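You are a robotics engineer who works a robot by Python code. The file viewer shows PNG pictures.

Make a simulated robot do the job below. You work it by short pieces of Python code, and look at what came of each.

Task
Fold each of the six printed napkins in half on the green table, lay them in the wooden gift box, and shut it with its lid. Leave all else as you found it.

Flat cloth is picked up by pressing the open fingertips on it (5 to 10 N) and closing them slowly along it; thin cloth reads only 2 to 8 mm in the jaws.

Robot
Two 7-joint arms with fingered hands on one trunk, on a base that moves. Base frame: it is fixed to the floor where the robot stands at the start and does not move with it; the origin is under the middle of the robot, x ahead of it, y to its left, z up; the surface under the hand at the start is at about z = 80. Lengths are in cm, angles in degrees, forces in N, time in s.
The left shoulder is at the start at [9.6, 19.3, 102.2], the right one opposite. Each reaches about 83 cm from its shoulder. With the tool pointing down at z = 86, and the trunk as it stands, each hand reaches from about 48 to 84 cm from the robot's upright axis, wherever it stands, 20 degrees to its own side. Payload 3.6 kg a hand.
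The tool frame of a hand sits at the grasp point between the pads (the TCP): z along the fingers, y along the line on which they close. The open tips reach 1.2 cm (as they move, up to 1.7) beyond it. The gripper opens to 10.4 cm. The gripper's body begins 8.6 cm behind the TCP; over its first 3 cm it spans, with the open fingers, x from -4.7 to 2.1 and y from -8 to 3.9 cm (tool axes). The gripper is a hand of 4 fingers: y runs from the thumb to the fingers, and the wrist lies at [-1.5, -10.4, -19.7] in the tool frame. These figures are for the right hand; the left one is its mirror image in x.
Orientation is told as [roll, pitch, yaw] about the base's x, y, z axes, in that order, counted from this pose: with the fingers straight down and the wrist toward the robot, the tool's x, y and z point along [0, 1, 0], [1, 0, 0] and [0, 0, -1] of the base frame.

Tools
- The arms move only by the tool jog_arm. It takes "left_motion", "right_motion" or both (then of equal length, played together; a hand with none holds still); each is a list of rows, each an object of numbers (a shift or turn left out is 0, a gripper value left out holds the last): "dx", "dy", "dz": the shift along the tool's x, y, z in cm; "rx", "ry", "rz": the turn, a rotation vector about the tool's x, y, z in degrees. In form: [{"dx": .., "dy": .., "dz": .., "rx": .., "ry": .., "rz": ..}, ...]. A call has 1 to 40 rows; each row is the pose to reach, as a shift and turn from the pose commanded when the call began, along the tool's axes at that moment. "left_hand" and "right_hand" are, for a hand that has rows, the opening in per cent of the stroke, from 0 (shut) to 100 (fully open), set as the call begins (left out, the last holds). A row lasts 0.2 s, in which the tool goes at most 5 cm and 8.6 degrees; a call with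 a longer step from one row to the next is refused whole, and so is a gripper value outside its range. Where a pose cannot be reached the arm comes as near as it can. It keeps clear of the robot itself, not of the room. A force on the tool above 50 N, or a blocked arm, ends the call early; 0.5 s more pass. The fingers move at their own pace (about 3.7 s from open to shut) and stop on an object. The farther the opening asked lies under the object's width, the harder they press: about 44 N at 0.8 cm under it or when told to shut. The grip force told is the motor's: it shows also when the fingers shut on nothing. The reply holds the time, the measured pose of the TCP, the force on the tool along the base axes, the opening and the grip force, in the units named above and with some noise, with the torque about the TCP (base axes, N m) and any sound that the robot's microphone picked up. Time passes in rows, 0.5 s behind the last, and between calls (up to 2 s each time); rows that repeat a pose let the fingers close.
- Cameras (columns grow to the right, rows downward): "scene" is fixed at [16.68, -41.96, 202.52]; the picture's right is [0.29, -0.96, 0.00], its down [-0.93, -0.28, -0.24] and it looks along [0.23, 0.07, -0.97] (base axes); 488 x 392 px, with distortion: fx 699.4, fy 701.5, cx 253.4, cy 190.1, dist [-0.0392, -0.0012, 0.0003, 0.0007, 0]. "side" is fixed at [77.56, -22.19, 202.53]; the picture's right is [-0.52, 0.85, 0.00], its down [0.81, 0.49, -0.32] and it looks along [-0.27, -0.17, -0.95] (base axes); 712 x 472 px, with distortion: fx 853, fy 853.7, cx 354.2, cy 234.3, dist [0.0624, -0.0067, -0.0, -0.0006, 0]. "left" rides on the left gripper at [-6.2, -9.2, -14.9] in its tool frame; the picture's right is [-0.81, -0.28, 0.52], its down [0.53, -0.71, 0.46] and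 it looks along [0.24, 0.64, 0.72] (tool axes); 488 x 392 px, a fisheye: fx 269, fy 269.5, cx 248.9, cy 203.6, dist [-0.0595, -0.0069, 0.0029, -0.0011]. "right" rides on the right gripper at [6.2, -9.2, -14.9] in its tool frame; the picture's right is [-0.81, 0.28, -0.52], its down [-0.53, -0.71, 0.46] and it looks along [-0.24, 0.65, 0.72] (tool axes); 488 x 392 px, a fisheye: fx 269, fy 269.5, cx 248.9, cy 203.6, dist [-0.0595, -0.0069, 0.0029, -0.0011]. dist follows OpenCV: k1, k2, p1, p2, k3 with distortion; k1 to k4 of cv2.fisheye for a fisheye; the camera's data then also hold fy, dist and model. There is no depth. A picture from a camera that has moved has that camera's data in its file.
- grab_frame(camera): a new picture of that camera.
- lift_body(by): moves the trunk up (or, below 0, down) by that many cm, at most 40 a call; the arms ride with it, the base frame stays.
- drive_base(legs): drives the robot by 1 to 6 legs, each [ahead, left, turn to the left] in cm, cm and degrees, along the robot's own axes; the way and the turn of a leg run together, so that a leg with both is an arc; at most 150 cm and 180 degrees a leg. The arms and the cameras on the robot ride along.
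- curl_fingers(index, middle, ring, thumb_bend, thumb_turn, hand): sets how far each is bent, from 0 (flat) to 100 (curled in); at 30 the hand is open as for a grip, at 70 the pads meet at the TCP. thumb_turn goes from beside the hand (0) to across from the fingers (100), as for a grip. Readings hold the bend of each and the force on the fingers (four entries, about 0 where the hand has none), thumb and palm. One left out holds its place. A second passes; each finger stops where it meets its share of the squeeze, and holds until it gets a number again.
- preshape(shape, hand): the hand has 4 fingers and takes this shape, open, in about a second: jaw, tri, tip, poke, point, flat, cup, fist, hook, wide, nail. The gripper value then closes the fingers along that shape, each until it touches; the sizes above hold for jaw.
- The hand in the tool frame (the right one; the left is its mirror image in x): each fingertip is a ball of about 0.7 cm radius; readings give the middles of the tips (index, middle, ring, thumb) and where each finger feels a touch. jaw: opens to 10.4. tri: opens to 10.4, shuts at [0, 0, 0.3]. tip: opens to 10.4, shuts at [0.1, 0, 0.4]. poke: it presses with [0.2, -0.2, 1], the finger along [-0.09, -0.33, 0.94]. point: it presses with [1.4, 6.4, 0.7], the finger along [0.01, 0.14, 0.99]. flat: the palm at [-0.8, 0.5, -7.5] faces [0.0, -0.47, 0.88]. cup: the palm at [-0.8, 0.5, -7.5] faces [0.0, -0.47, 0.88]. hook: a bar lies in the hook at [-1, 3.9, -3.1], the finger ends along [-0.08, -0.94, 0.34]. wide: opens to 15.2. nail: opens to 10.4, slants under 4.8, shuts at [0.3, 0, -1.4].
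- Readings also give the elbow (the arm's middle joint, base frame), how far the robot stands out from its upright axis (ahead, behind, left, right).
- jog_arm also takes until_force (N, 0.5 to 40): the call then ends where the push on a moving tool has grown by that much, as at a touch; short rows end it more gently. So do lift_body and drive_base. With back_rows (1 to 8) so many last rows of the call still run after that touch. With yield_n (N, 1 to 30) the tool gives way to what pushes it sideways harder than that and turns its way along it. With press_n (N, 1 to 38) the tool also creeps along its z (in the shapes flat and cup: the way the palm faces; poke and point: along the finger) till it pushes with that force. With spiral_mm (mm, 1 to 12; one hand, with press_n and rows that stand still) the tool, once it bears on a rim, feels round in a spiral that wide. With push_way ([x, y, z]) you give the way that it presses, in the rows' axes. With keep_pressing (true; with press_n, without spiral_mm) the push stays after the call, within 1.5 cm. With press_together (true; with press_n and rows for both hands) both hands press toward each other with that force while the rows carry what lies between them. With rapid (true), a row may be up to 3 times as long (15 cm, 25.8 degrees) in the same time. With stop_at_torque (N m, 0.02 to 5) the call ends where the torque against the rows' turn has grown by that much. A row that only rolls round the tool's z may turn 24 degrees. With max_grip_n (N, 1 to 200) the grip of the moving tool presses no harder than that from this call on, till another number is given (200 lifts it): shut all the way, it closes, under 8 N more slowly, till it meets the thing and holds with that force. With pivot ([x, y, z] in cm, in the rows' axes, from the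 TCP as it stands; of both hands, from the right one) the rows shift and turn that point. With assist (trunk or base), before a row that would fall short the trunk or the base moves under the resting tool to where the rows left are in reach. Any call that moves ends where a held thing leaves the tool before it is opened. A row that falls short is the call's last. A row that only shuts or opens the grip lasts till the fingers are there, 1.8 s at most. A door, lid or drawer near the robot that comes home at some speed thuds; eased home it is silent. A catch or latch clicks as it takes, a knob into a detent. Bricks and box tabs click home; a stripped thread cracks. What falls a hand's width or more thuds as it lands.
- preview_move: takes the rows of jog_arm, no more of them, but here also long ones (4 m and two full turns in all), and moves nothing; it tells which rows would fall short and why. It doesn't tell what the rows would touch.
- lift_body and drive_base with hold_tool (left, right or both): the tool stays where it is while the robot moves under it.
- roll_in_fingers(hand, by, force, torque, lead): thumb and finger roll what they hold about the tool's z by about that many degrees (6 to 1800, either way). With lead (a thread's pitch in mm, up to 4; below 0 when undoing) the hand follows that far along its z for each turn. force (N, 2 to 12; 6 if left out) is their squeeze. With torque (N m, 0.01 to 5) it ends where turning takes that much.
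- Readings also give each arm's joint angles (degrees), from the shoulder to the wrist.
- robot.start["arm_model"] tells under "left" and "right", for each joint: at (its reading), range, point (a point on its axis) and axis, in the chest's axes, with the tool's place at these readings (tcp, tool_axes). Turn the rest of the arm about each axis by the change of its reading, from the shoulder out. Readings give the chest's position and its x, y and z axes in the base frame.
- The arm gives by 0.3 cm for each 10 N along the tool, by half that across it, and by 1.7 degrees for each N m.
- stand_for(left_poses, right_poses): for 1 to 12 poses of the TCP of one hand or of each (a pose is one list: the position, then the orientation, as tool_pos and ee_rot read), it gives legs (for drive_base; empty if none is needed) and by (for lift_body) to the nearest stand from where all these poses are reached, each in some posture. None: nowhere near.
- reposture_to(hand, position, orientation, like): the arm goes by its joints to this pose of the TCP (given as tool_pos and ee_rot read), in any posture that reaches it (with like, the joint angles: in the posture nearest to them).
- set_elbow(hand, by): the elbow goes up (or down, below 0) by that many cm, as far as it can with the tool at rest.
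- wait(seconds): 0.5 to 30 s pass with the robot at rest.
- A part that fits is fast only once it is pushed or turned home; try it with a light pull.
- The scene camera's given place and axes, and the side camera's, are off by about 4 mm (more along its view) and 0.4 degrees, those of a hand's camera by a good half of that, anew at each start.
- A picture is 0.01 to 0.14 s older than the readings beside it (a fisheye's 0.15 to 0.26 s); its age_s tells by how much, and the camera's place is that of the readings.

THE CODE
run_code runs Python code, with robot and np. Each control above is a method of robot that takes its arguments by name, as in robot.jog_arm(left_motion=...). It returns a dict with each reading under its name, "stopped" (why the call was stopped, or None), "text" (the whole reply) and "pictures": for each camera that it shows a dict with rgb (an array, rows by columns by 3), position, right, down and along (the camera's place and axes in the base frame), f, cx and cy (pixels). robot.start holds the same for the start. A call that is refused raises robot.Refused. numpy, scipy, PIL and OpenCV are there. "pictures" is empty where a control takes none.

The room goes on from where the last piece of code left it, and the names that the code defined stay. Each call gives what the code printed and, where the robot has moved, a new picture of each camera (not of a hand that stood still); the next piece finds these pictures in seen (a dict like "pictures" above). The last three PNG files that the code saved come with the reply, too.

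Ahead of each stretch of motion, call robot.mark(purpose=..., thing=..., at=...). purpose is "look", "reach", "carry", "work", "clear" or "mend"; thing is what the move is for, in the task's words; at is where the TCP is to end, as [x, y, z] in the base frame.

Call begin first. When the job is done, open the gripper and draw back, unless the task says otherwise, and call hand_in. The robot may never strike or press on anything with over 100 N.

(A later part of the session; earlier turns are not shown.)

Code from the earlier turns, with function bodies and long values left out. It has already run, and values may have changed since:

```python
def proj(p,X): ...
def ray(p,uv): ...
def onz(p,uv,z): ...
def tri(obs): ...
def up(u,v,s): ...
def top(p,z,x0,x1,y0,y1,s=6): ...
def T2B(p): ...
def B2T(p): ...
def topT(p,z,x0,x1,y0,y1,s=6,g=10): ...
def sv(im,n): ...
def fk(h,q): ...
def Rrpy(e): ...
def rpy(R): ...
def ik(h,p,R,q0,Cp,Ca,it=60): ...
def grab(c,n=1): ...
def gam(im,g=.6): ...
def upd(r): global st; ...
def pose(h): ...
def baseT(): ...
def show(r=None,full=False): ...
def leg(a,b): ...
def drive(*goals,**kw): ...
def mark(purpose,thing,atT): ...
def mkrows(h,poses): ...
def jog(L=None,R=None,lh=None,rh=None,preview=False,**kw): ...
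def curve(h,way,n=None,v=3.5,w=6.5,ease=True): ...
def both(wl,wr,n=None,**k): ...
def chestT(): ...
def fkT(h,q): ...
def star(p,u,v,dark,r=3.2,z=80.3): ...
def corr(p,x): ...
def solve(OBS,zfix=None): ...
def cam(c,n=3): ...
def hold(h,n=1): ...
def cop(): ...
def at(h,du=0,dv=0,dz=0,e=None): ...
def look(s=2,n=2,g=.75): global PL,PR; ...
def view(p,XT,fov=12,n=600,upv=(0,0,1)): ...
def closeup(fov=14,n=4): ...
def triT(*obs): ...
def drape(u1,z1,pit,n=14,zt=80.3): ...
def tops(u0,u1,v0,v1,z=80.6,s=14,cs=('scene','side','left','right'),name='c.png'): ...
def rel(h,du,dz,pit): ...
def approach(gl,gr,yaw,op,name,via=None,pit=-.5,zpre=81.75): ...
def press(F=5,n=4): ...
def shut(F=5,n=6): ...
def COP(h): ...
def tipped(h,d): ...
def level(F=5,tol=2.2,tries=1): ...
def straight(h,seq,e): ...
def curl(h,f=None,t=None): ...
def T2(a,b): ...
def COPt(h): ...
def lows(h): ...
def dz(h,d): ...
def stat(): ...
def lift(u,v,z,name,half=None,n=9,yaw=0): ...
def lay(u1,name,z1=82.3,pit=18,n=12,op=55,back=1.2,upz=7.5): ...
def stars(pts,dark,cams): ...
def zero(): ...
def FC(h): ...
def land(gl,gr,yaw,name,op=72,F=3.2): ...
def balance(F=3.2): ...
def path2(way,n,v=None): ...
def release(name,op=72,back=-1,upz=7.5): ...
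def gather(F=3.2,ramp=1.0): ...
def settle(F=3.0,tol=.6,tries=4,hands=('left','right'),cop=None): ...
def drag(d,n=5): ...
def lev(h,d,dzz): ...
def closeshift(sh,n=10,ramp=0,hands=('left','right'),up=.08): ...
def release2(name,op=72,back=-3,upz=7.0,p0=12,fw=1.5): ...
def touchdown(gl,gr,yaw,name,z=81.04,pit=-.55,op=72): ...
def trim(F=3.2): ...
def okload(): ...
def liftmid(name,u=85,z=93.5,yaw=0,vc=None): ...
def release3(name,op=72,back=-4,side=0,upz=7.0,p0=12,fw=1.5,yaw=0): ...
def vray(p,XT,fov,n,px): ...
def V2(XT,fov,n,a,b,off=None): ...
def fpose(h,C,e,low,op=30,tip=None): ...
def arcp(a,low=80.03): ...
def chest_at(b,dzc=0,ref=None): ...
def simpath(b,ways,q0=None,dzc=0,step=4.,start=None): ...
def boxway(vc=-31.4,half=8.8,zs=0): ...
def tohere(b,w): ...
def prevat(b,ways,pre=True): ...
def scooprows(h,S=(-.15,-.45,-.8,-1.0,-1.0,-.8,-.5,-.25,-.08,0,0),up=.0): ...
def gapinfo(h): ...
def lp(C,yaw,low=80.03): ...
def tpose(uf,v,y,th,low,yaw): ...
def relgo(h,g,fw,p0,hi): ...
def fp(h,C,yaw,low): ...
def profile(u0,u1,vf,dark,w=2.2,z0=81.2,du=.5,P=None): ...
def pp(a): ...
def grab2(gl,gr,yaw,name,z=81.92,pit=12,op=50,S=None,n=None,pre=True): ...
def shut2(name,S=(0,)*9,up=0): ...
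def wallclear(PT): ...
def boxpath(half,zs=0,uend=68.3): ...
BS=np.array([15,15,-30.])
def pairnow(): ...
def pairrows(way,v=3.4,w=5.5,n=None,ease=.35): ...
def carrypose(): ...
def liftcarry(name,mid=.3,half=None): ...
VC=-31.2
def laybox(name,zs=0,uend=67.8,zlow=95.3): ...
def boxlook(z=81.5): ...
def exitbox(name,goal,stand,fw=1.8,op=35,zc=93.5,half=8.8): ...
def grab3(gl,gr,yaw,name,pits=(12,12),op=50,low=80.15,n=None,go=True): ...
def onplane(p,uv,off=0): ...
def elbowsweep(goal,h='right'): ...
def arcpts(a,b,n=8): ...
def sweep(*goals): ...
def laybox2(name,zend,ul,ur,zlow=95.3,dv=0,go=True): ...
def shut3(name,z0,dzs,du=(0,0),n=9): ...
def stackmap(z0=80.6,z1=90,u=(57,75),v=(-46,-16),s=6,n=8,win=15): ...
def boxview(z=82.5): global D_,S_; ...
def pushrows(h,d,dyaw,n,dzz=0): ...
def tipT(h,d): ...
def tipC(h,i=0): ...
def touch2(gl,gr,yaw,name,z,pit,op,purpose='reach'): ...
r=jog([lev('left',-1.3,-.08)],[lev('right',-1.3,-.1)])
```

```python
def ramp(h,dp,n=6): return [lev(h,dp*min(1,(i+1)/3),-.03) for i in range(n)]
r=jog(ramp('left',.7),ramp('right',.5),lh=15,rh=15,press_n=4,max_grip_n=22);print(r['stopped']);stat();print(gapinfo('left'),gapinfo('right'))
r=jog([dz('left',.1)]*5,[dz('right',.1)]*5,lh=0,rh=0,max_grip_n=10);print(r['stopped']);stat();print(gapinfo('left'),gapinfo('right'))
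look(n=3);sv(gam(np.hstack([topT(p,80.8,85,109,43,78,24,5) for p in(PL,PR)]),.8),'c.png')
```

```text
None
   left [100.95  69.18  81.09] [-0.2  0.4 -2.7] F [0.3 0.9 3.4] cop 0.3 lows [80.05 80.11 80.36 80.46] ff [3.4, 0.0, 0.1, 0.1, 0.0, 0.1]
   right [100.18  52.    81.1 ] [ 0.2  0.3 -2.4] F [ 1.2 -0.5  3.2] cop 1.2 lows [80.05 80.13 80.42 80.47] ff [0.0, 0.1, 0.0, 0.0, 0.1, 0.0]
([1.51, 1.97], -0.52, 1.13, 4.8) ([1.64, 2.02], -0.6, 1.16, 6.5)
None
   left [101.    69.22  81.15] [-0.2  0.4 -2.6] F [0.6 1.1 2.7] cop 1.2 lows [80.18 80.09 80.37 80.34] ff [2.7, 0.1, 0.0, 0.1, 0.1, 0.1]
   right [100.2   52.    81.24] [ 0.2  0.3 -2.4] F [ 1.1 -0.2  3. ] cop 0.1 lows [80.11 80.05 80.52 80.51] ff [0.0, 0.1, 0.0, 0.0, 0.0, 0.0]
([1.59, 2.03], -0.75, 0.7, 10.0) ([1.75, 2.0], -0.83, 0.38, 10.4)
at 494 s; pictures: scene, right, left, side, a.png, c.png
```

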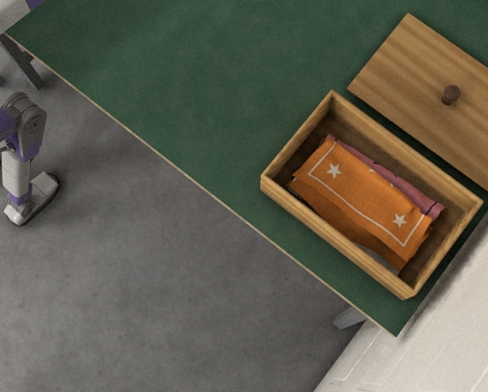

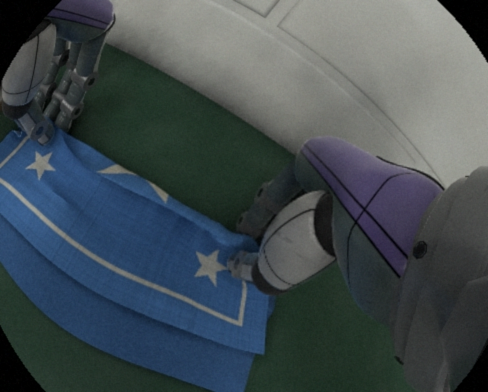

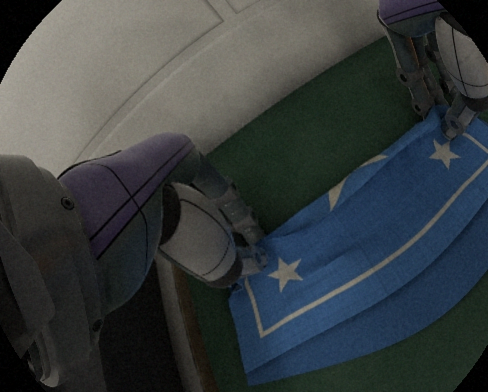

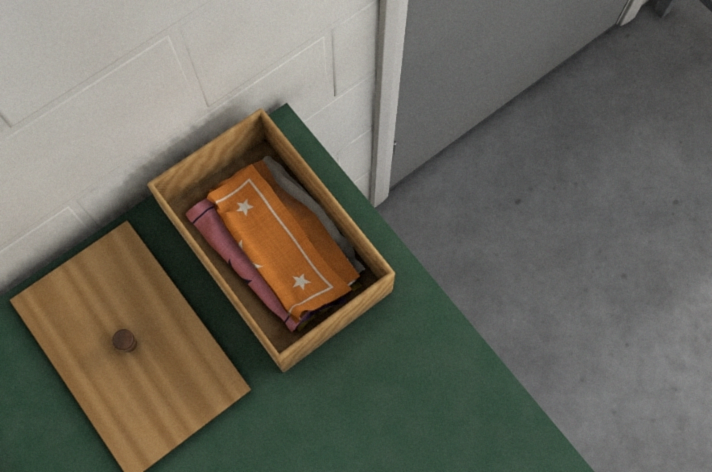

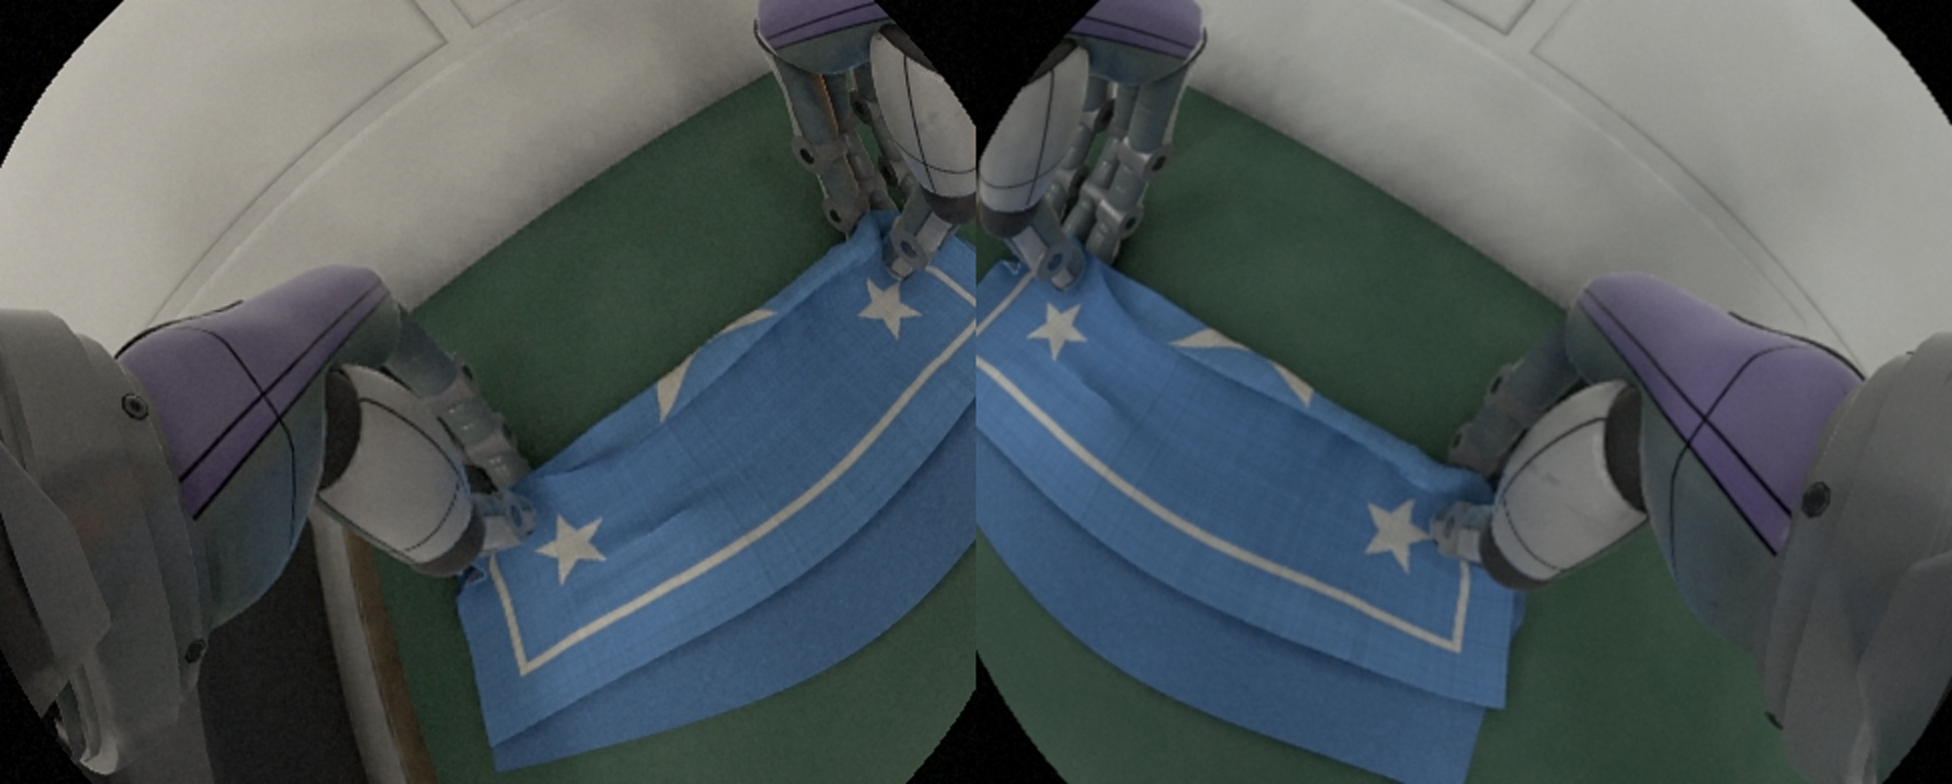

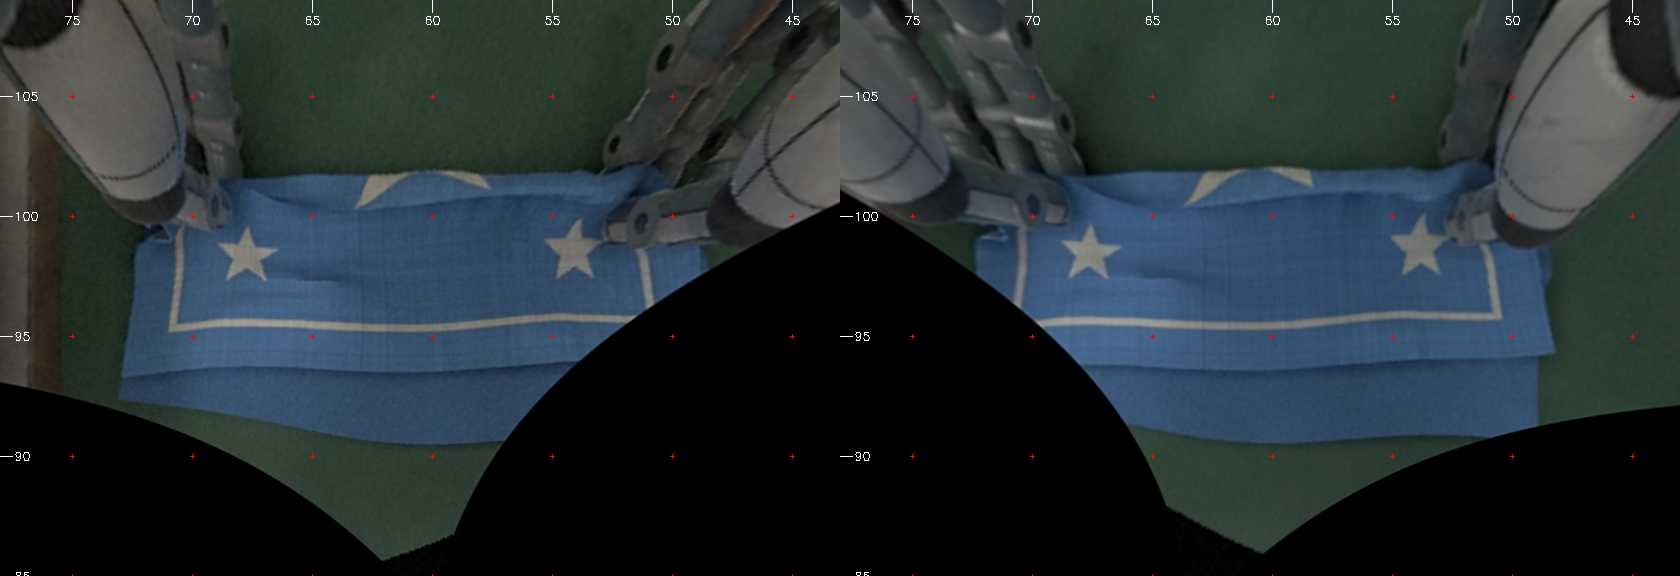

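```python
def dragrows(h,du,n,pit=-.8,delay=3):
    p,R=pose(h);a=rpy(R);Q=Rrpy([0,pit,a[2]]);y=Q[:,1].copy();y[2]=0;y/=np.linalg.norm(y)
    return [(p+y*du*np.clip((i+1-delay)/(n-delay),0,1),Q) for i in range(n)]
mark('mend','blue napkin',[99.7,60.6,81.2])
r=jog(dragrows('left',-.3,10),dragrows('right',-1.5,10),lh=42,rh=58,press_n=3,max_grip_n=15);print(r['stopped']);stat()
look(n=3);sv(gam(np.hstack([topT(p,80.8,85,109,43,78,24,5) for p in(PL,PR)]),.8),'c.png')
```

```text
None
   left [100.64  69.2   81.3 ] [ 0.1 -0.5 -2.6] F [-0.9  0.4  2.7] cop -4.4 lows [80.25 80.18 80.64 80.26] ff [0.0, 0.1, 0.1, 0.0, 0.0, 0.1]
   right [98.72 52.1  81.25] [-0.2 -0.6 -2.5] F [1.5 0.7 3.5] cop -4.5 lows [80.25 80.11 80.51 80.18] ff [0.0, 0.1, 0.0, 0.0, 0.0, 0.1]
at 497 s; pictures: scene, right, left, side, a.png, c.png
```

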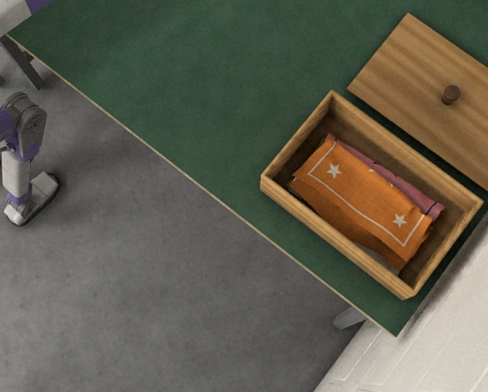

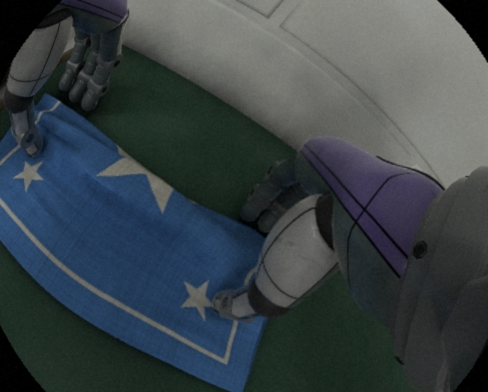

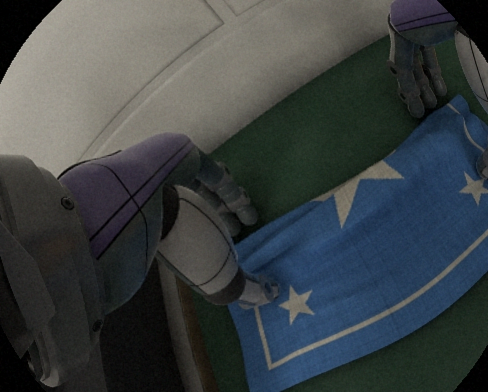

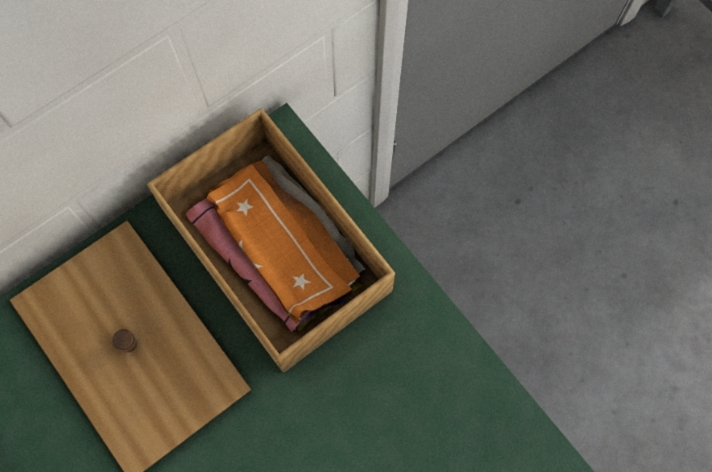

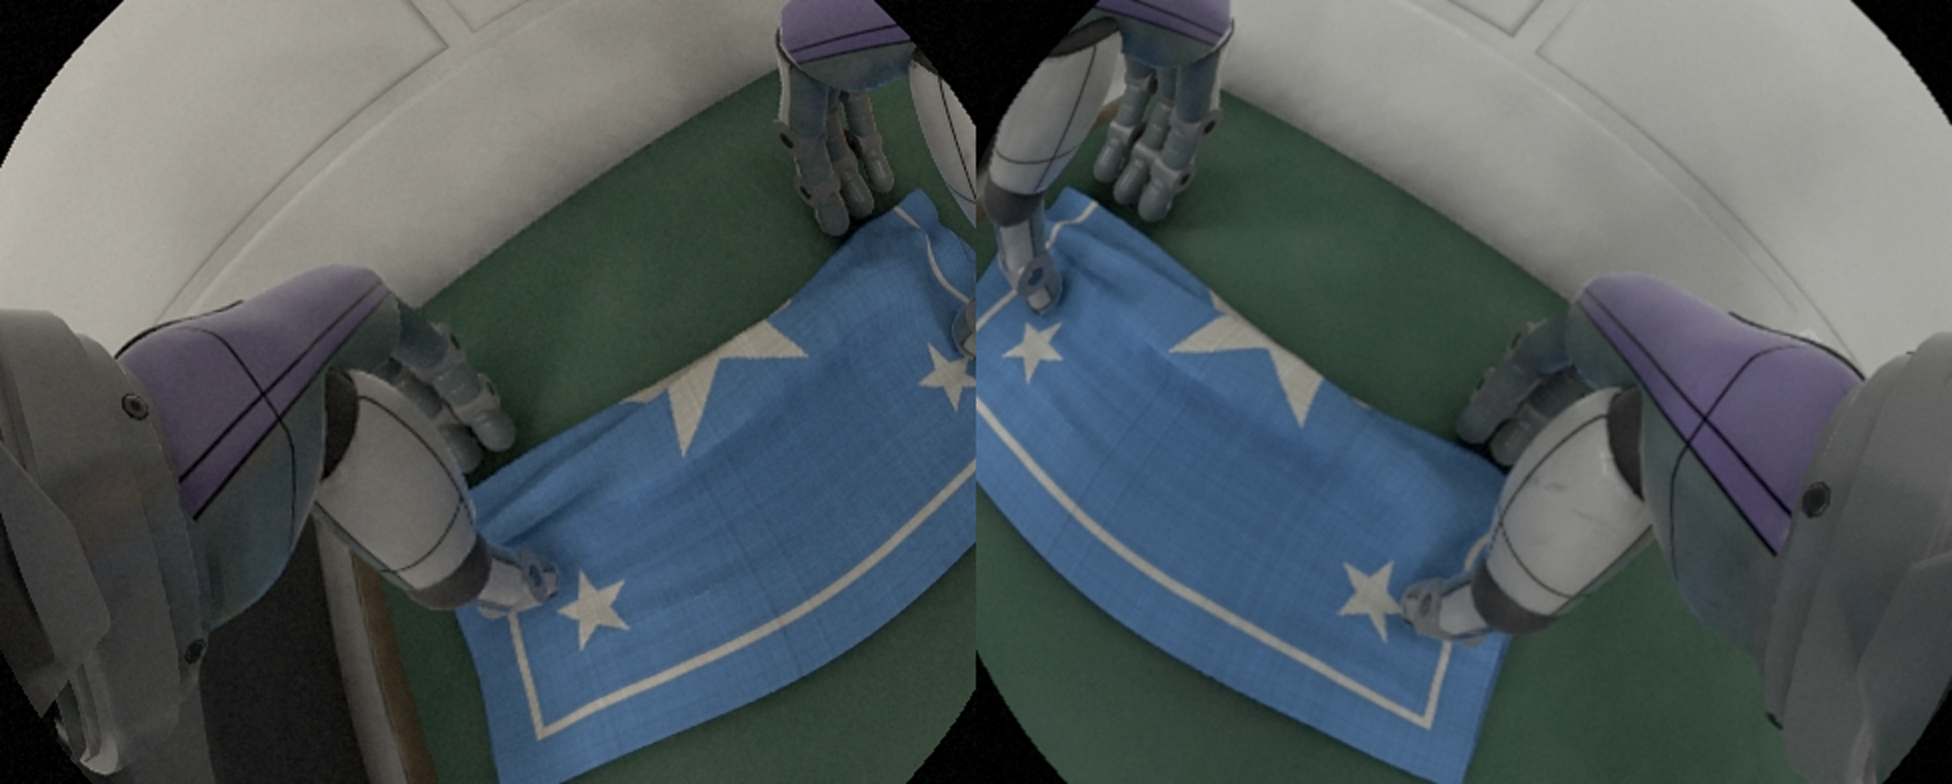

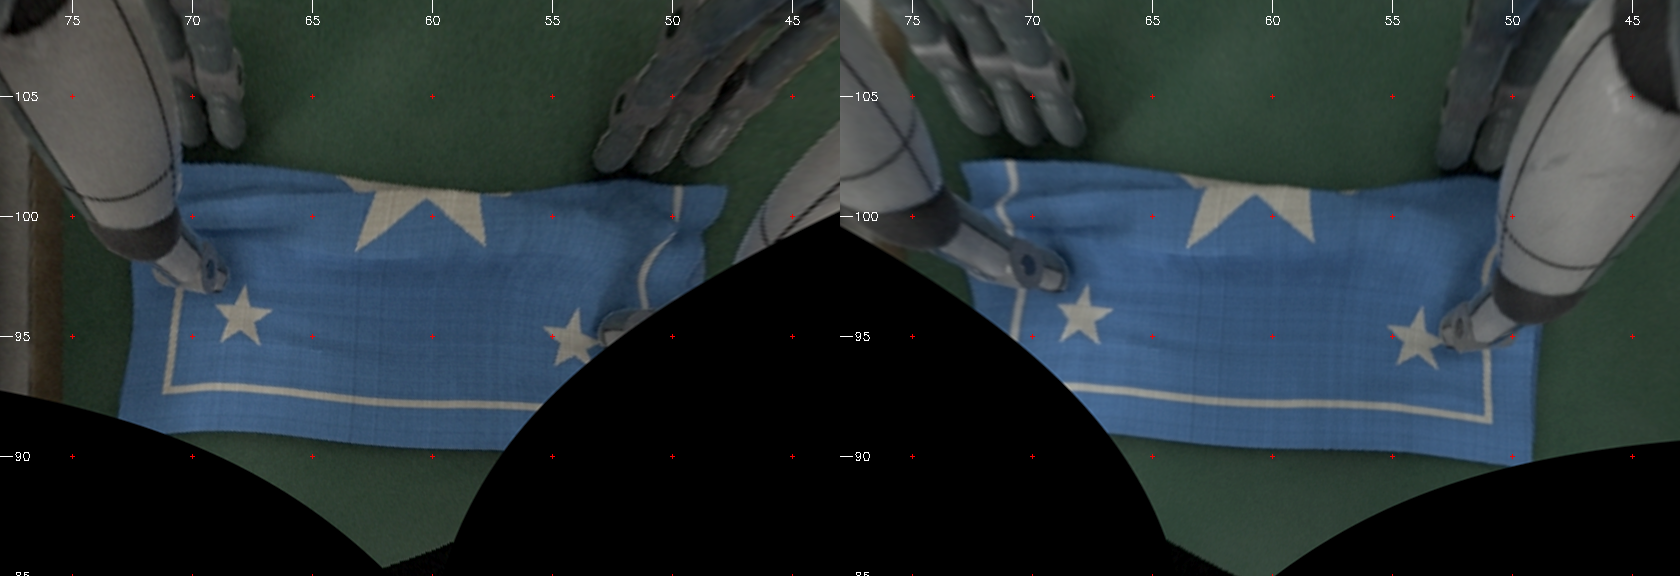

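```python
def steprows(h,g,z,pit,yaw):
    p,R=pose(h);Q=Rrpy([0,pit,yaw]);d=np.array(g)-p[:2]
    seq=[(-.1,p[2]+1.2),(0,p[2]+1.9),(.25,p[2]+2.1),(.55,p[2]+2.1),(.85,p[2]+1.8),(1,p[2]+1.1),(1,z+.4),(1,z)]
    return [(np.r_[p[:2]+d*s,zz],Q) for s,zz in seq]
mark('mend','blue napkin',[101.1,60.6,81.1])
r=jog(steprows('left',(101.5,69.2),81.12,.3,-2.6),steprows('right',(100.65,52.0),81.1,.3,-2.6),lh=24,rh=24,max_grip_n=10);print(r['stopped']);stat()
look(n=3);sv(gam(np.hstack([topT(p,80.8,85,109,43,78,24,5) for p in(PL,PR)]),.8),'c.png')
```

```text
None
   left [101.51  69.18  81.21] [ 0.2  0.1 -2.6] F [-0.4  0.7  3.4] cop 0.9 lows [80.09 80.18 80.47 80.26] ff [1.2, 0.1, 0.0, 0.0, 0.0, 0.1]
   right [100.63  52.    81.19] [-0.1  0.  -2.4] F [1.2 0.  4.1] cop -1.9 lows [80.17 80.04 80.5  80.32] ff [0.1, 0.0, 0.0, 0.0, 0.0, 0.0]
at 499 s; pictures: scene, right, left, side, a.png, c.png
```

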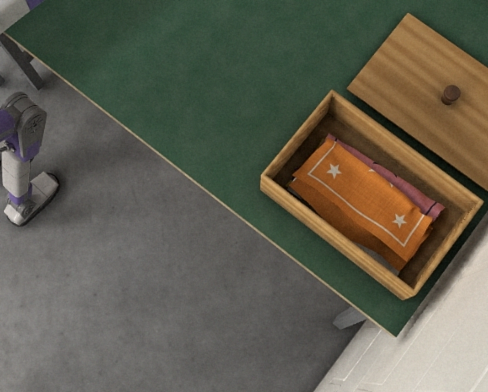

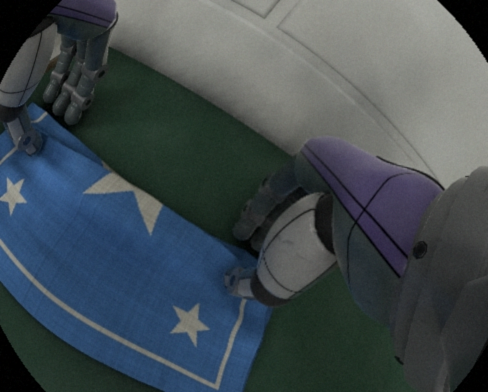

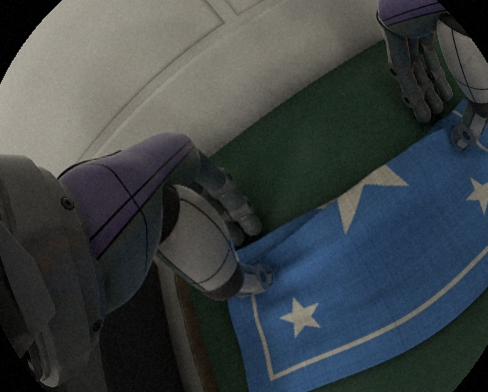

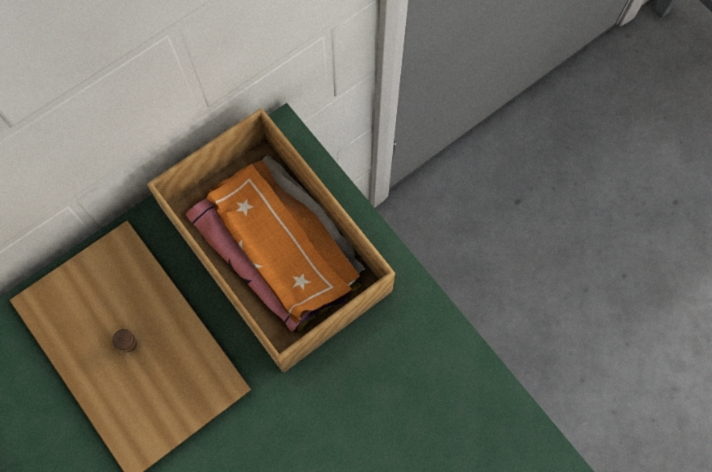

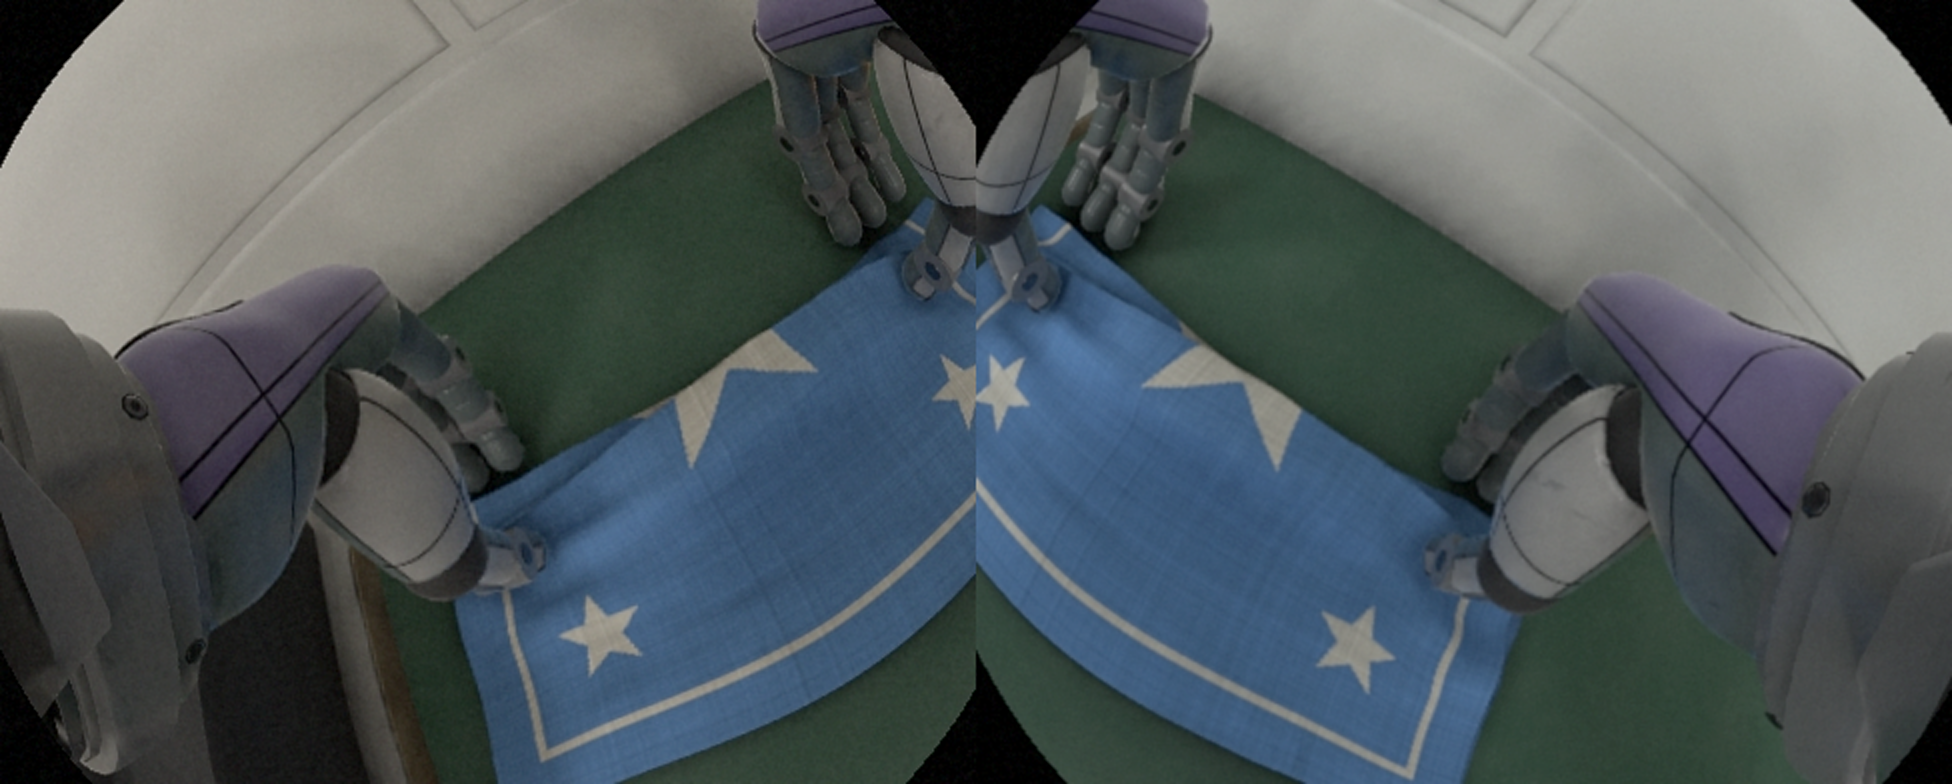

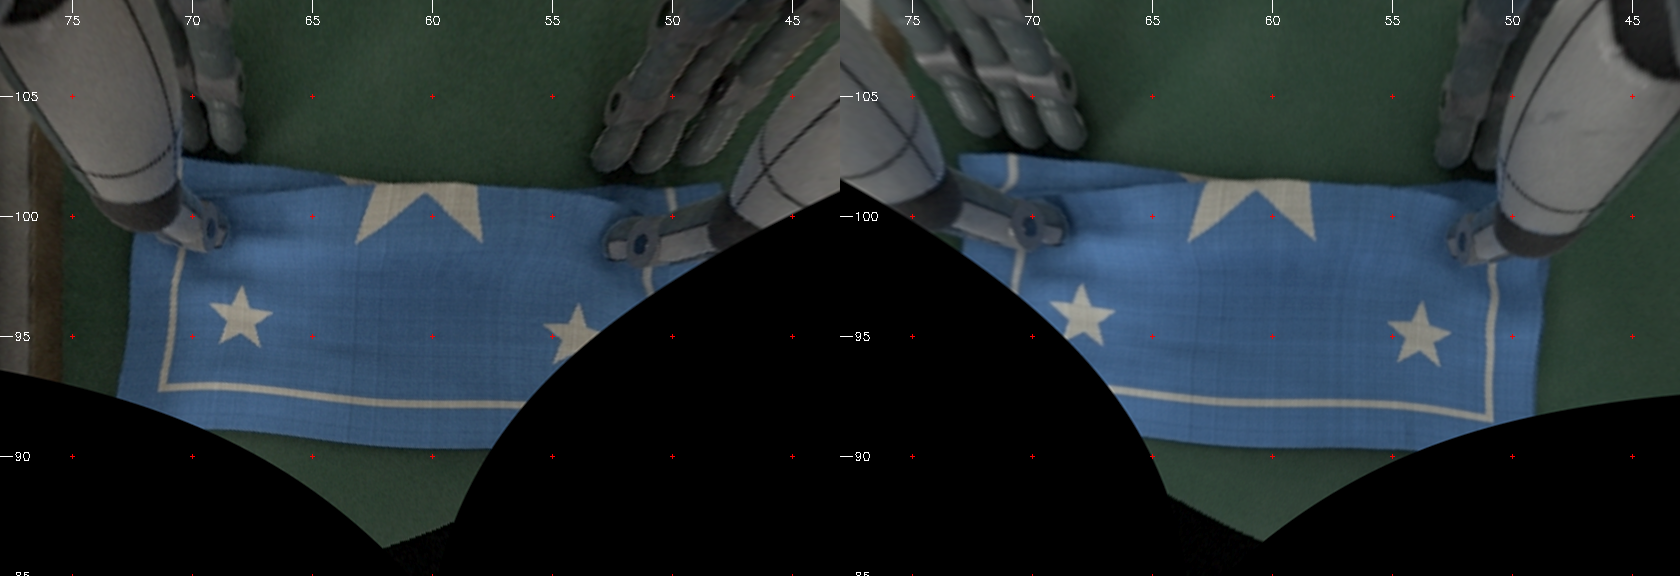

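```python
mark('work','blue napkin',[100,60.6,81.2])
S=(-.3,-.6,-.85,-1.05,-1.1,-1.1,-1.1)
r=jog(scooprows('left',S),scooprows('right',S),lh=0,rh=0,max_grip_n=10);print(r['stopped']);stat();print(gapinfo('left'),gapinfo('right'))
look(n=3);sv(gam(np.hstack([topT(p,80.8,85,109,43,78,24,5) for p in(PL,PR)]),.8),'c.png')
```

```text
None
   left [100.52  69.24  81.39] [ 0.1 -0.1 -2.6] F [1.5 0.9 5.6] cop 1.2 lows [80.27 80.22 80.65 80.31] ff [0.0, 0.0, 0.0, 0.0, 0.0, 0.0]
   right [99.54 52.06 81.31] [-0.1 -0.2 -2.4] F [1.1 0.1 5.1] cop -0.2 lows [80.11 80.26 80.61 80.24] ff [0.0, 0.1, 0.0, 0.0, 0.0, 0.0]
([1.63, 1.76], -0.91, 0.0, 10.1) ([1.31, 1.38], -0.59, 0.0, 10.2)
at 501 s; pictures: scene, right, left, side, a.png, c.png
```

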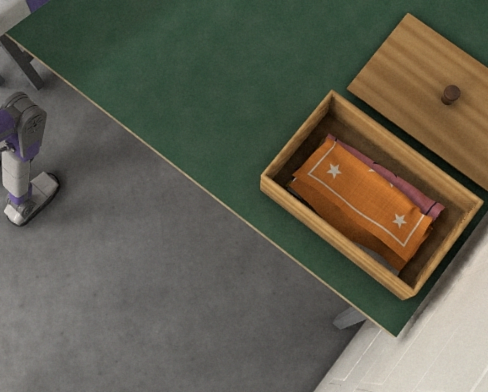

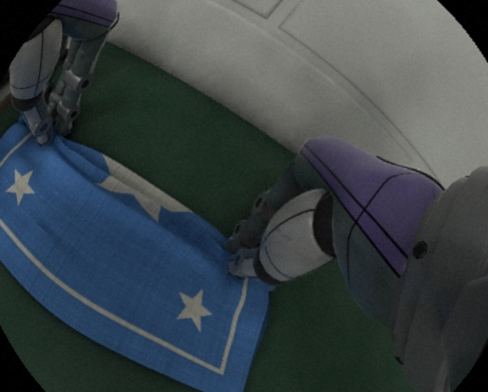

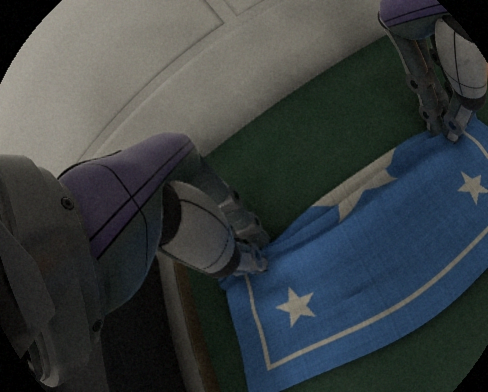

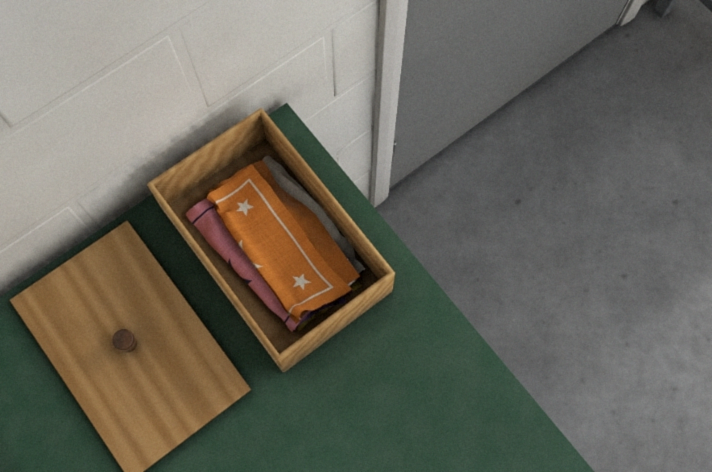

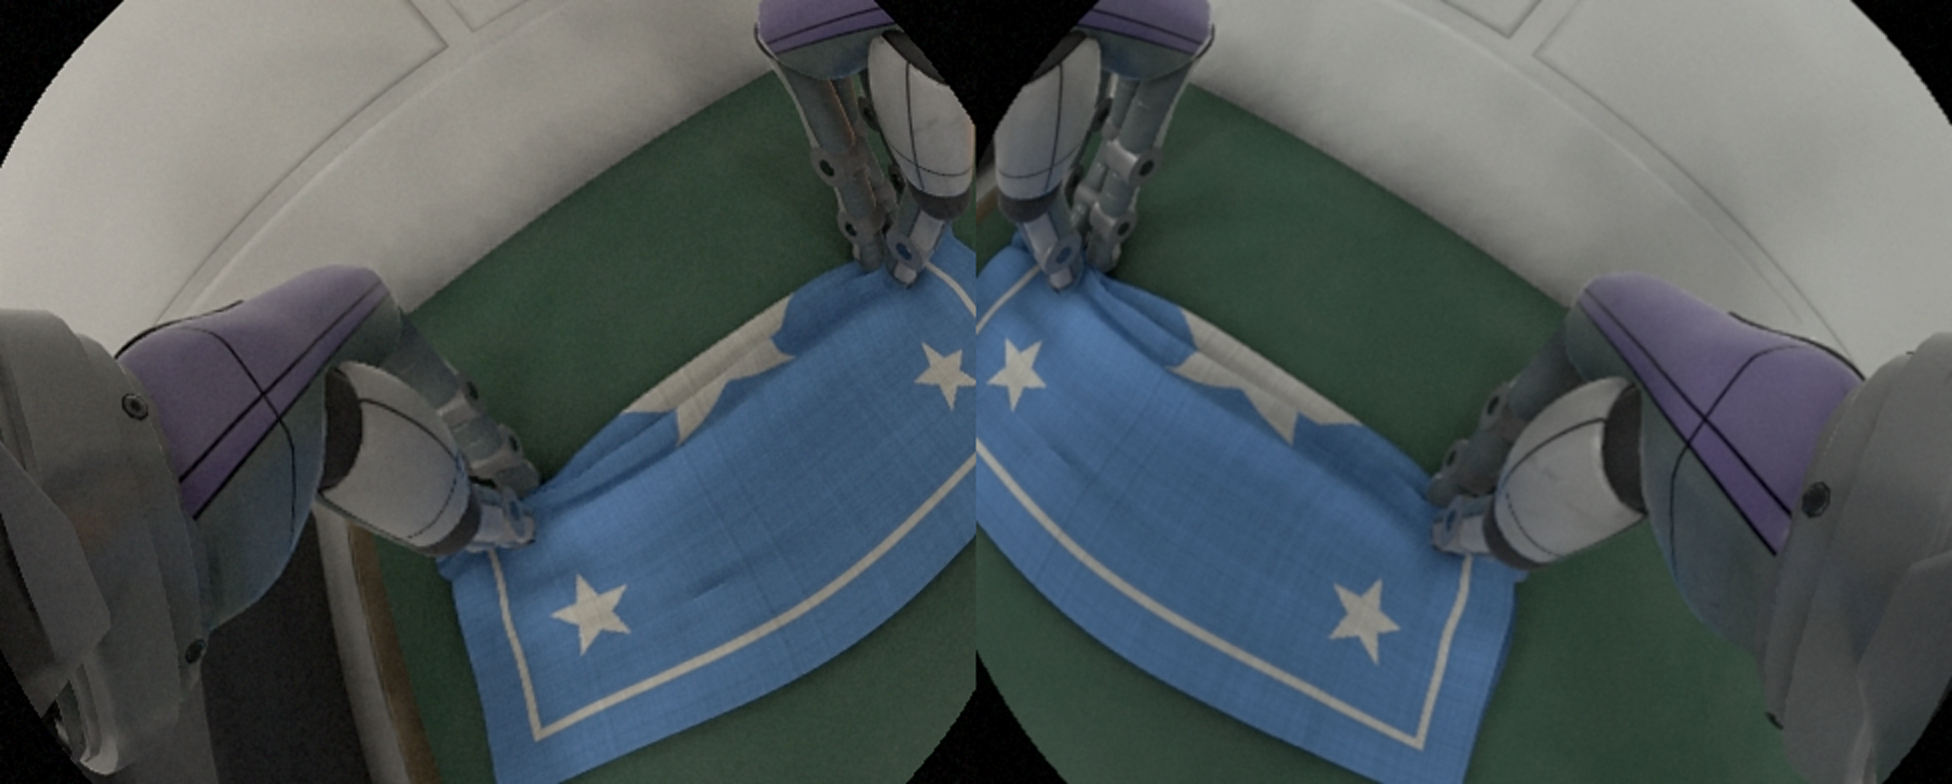

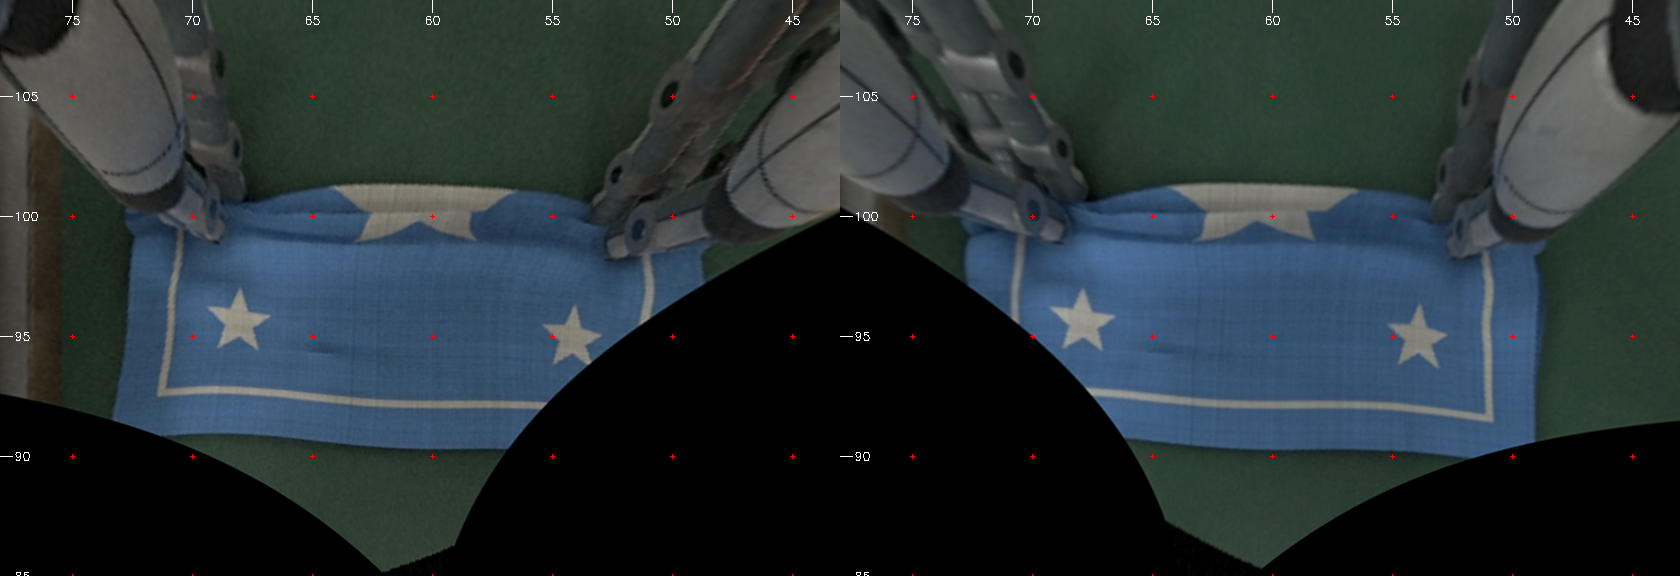

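```python
mark('carry','blue napkin',[67.5,VC,86.2])
def up(h,Z): 
    p,R=pose(h);return [(p+[-.25*z,0,z],R) for z in Z]
r=jog(up('left',(.6,1.6,3,4.5)),up('right',(.6,1.6,3,4.5)));print(r['stopped']);stat();print(gapinfo('left'),gapinfo('right'));look(n=2)
```

```text
None
   left [99.29 69.25 85.51] [ 0.2  0.2 -2.6] F [ 0.  -0.3 -0.2] cop 1.3 lows [84.31 84.34 84.78 84.4 ] ff [0.1, 0.0, 0.0, 0.0, 0.1, 0.1]
   right [98.32 51.93 85.51] [-0.1  0.1 -2.5] F [0.1 0.8 0. ] cop -0.4 lows [84.31 84.46 84.81 84.53] ff [0.1, 0.0, 0.1, 0.0, 0.0, 0.0]
([1.64, 1.66], -0.83, 0.0, 9.8) ([1.31, 1.39], -0.59, 0.0, 10.2)
at 503 s; pictures: scene, right, left, side, a.png
```

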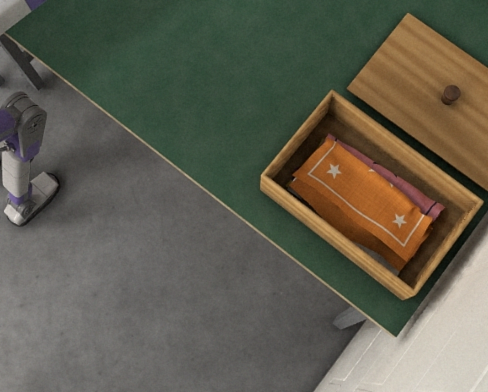

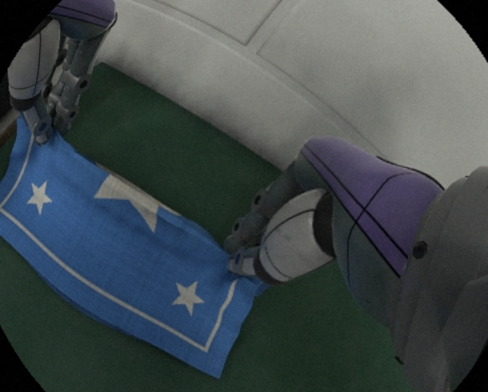

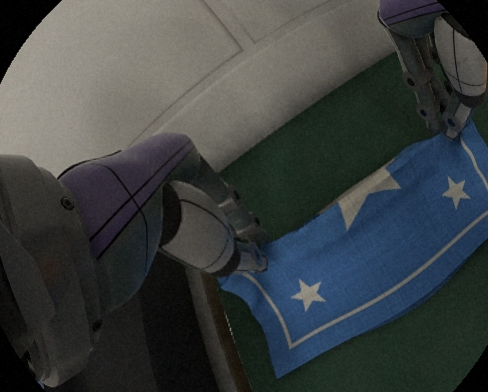

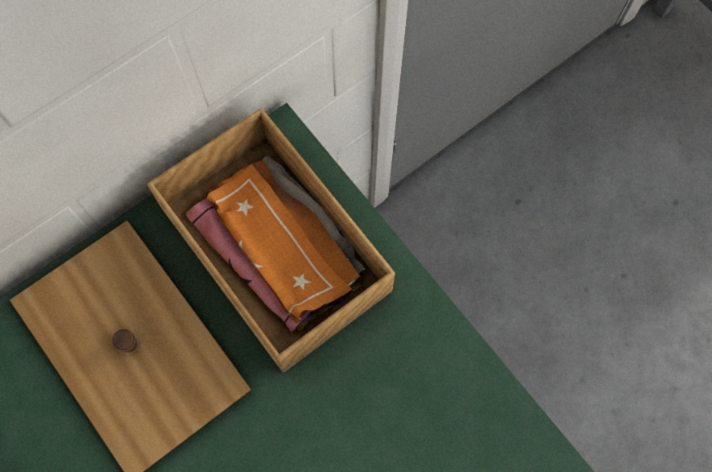

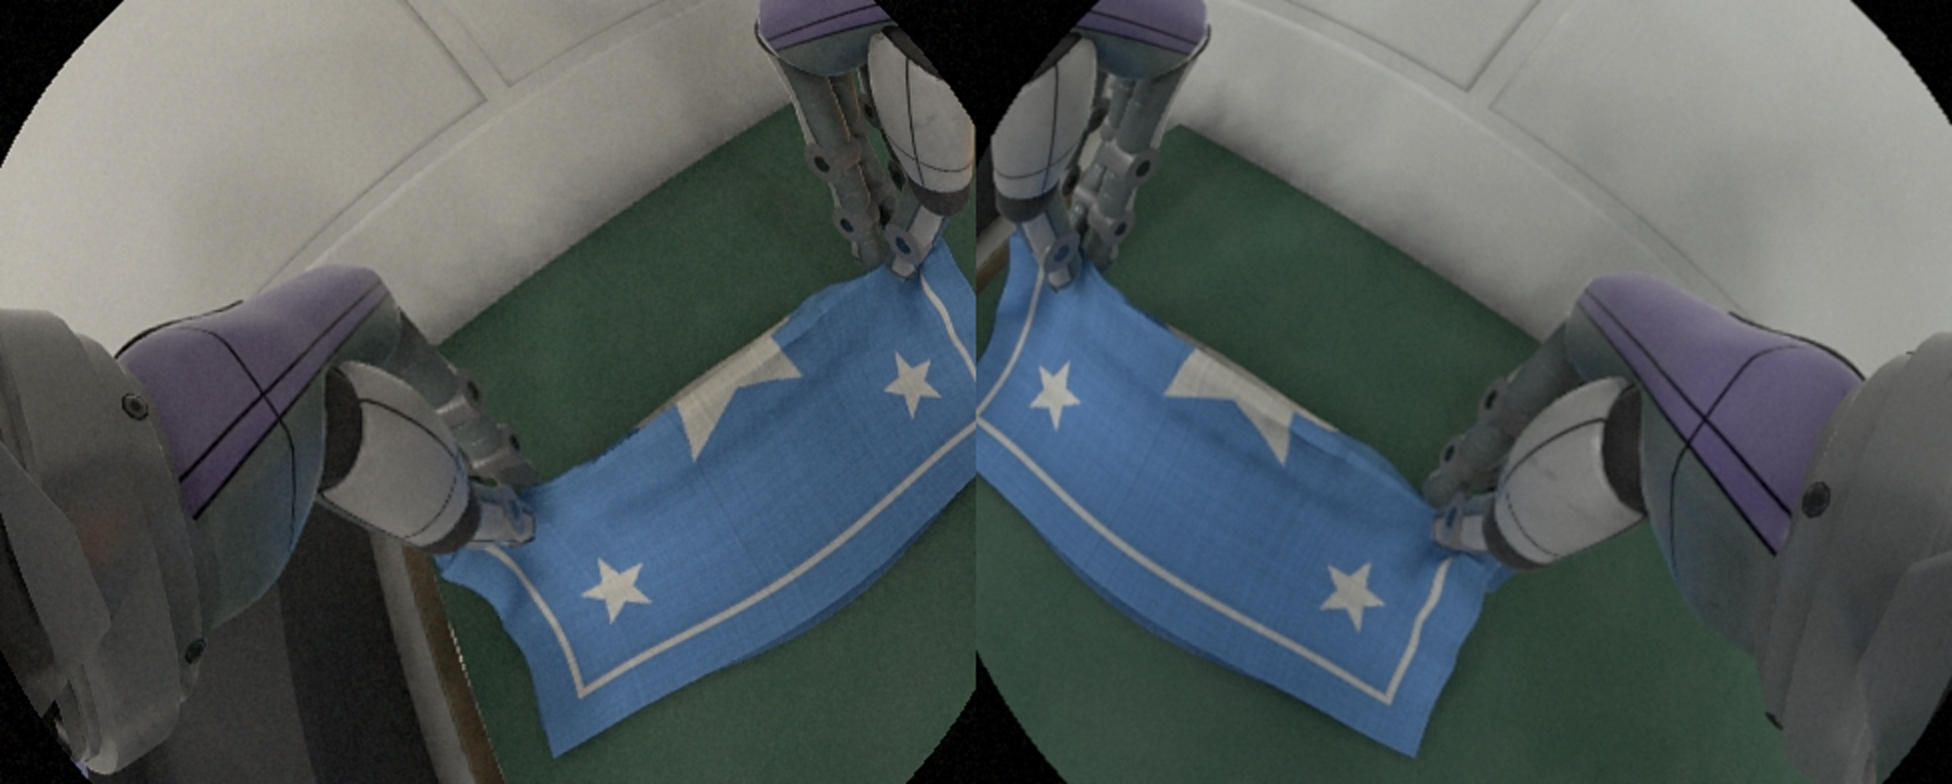

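```python
r=liftcarry('blue napkin',mid=.22);stat();look()
print(sweep(BS),baseT())
```

```text
None 16 ([1.64, 1.66], -0.83, 0.0, 10.3) ([1.38, 1.44], -0.65, 0.0, 10.3)
   left [ 77.42  45.89 101.97] [  0.  -25.1  30.4] F [ 0.8 -0.4 -0.7] cop 2.1 lows [101.08 101.   101.25 100.55] ff [0.1, 0.0, 0.0, 0.0, 0.1, 0.0]
   right [ 86.19  30.99 101.92] [ 0.2 -6.  30.2] F [-0.1  0.6 -0.1] cop -1.1 lows [100.88 100.9  101.2  100.99] ff [0.1, 0.0, 0.0, 0.1, 0.0, 0.1]
5.8 [27.79 57.19  0.5 ]
at 507 s; pictures: scene, right, left, side, a.png
```

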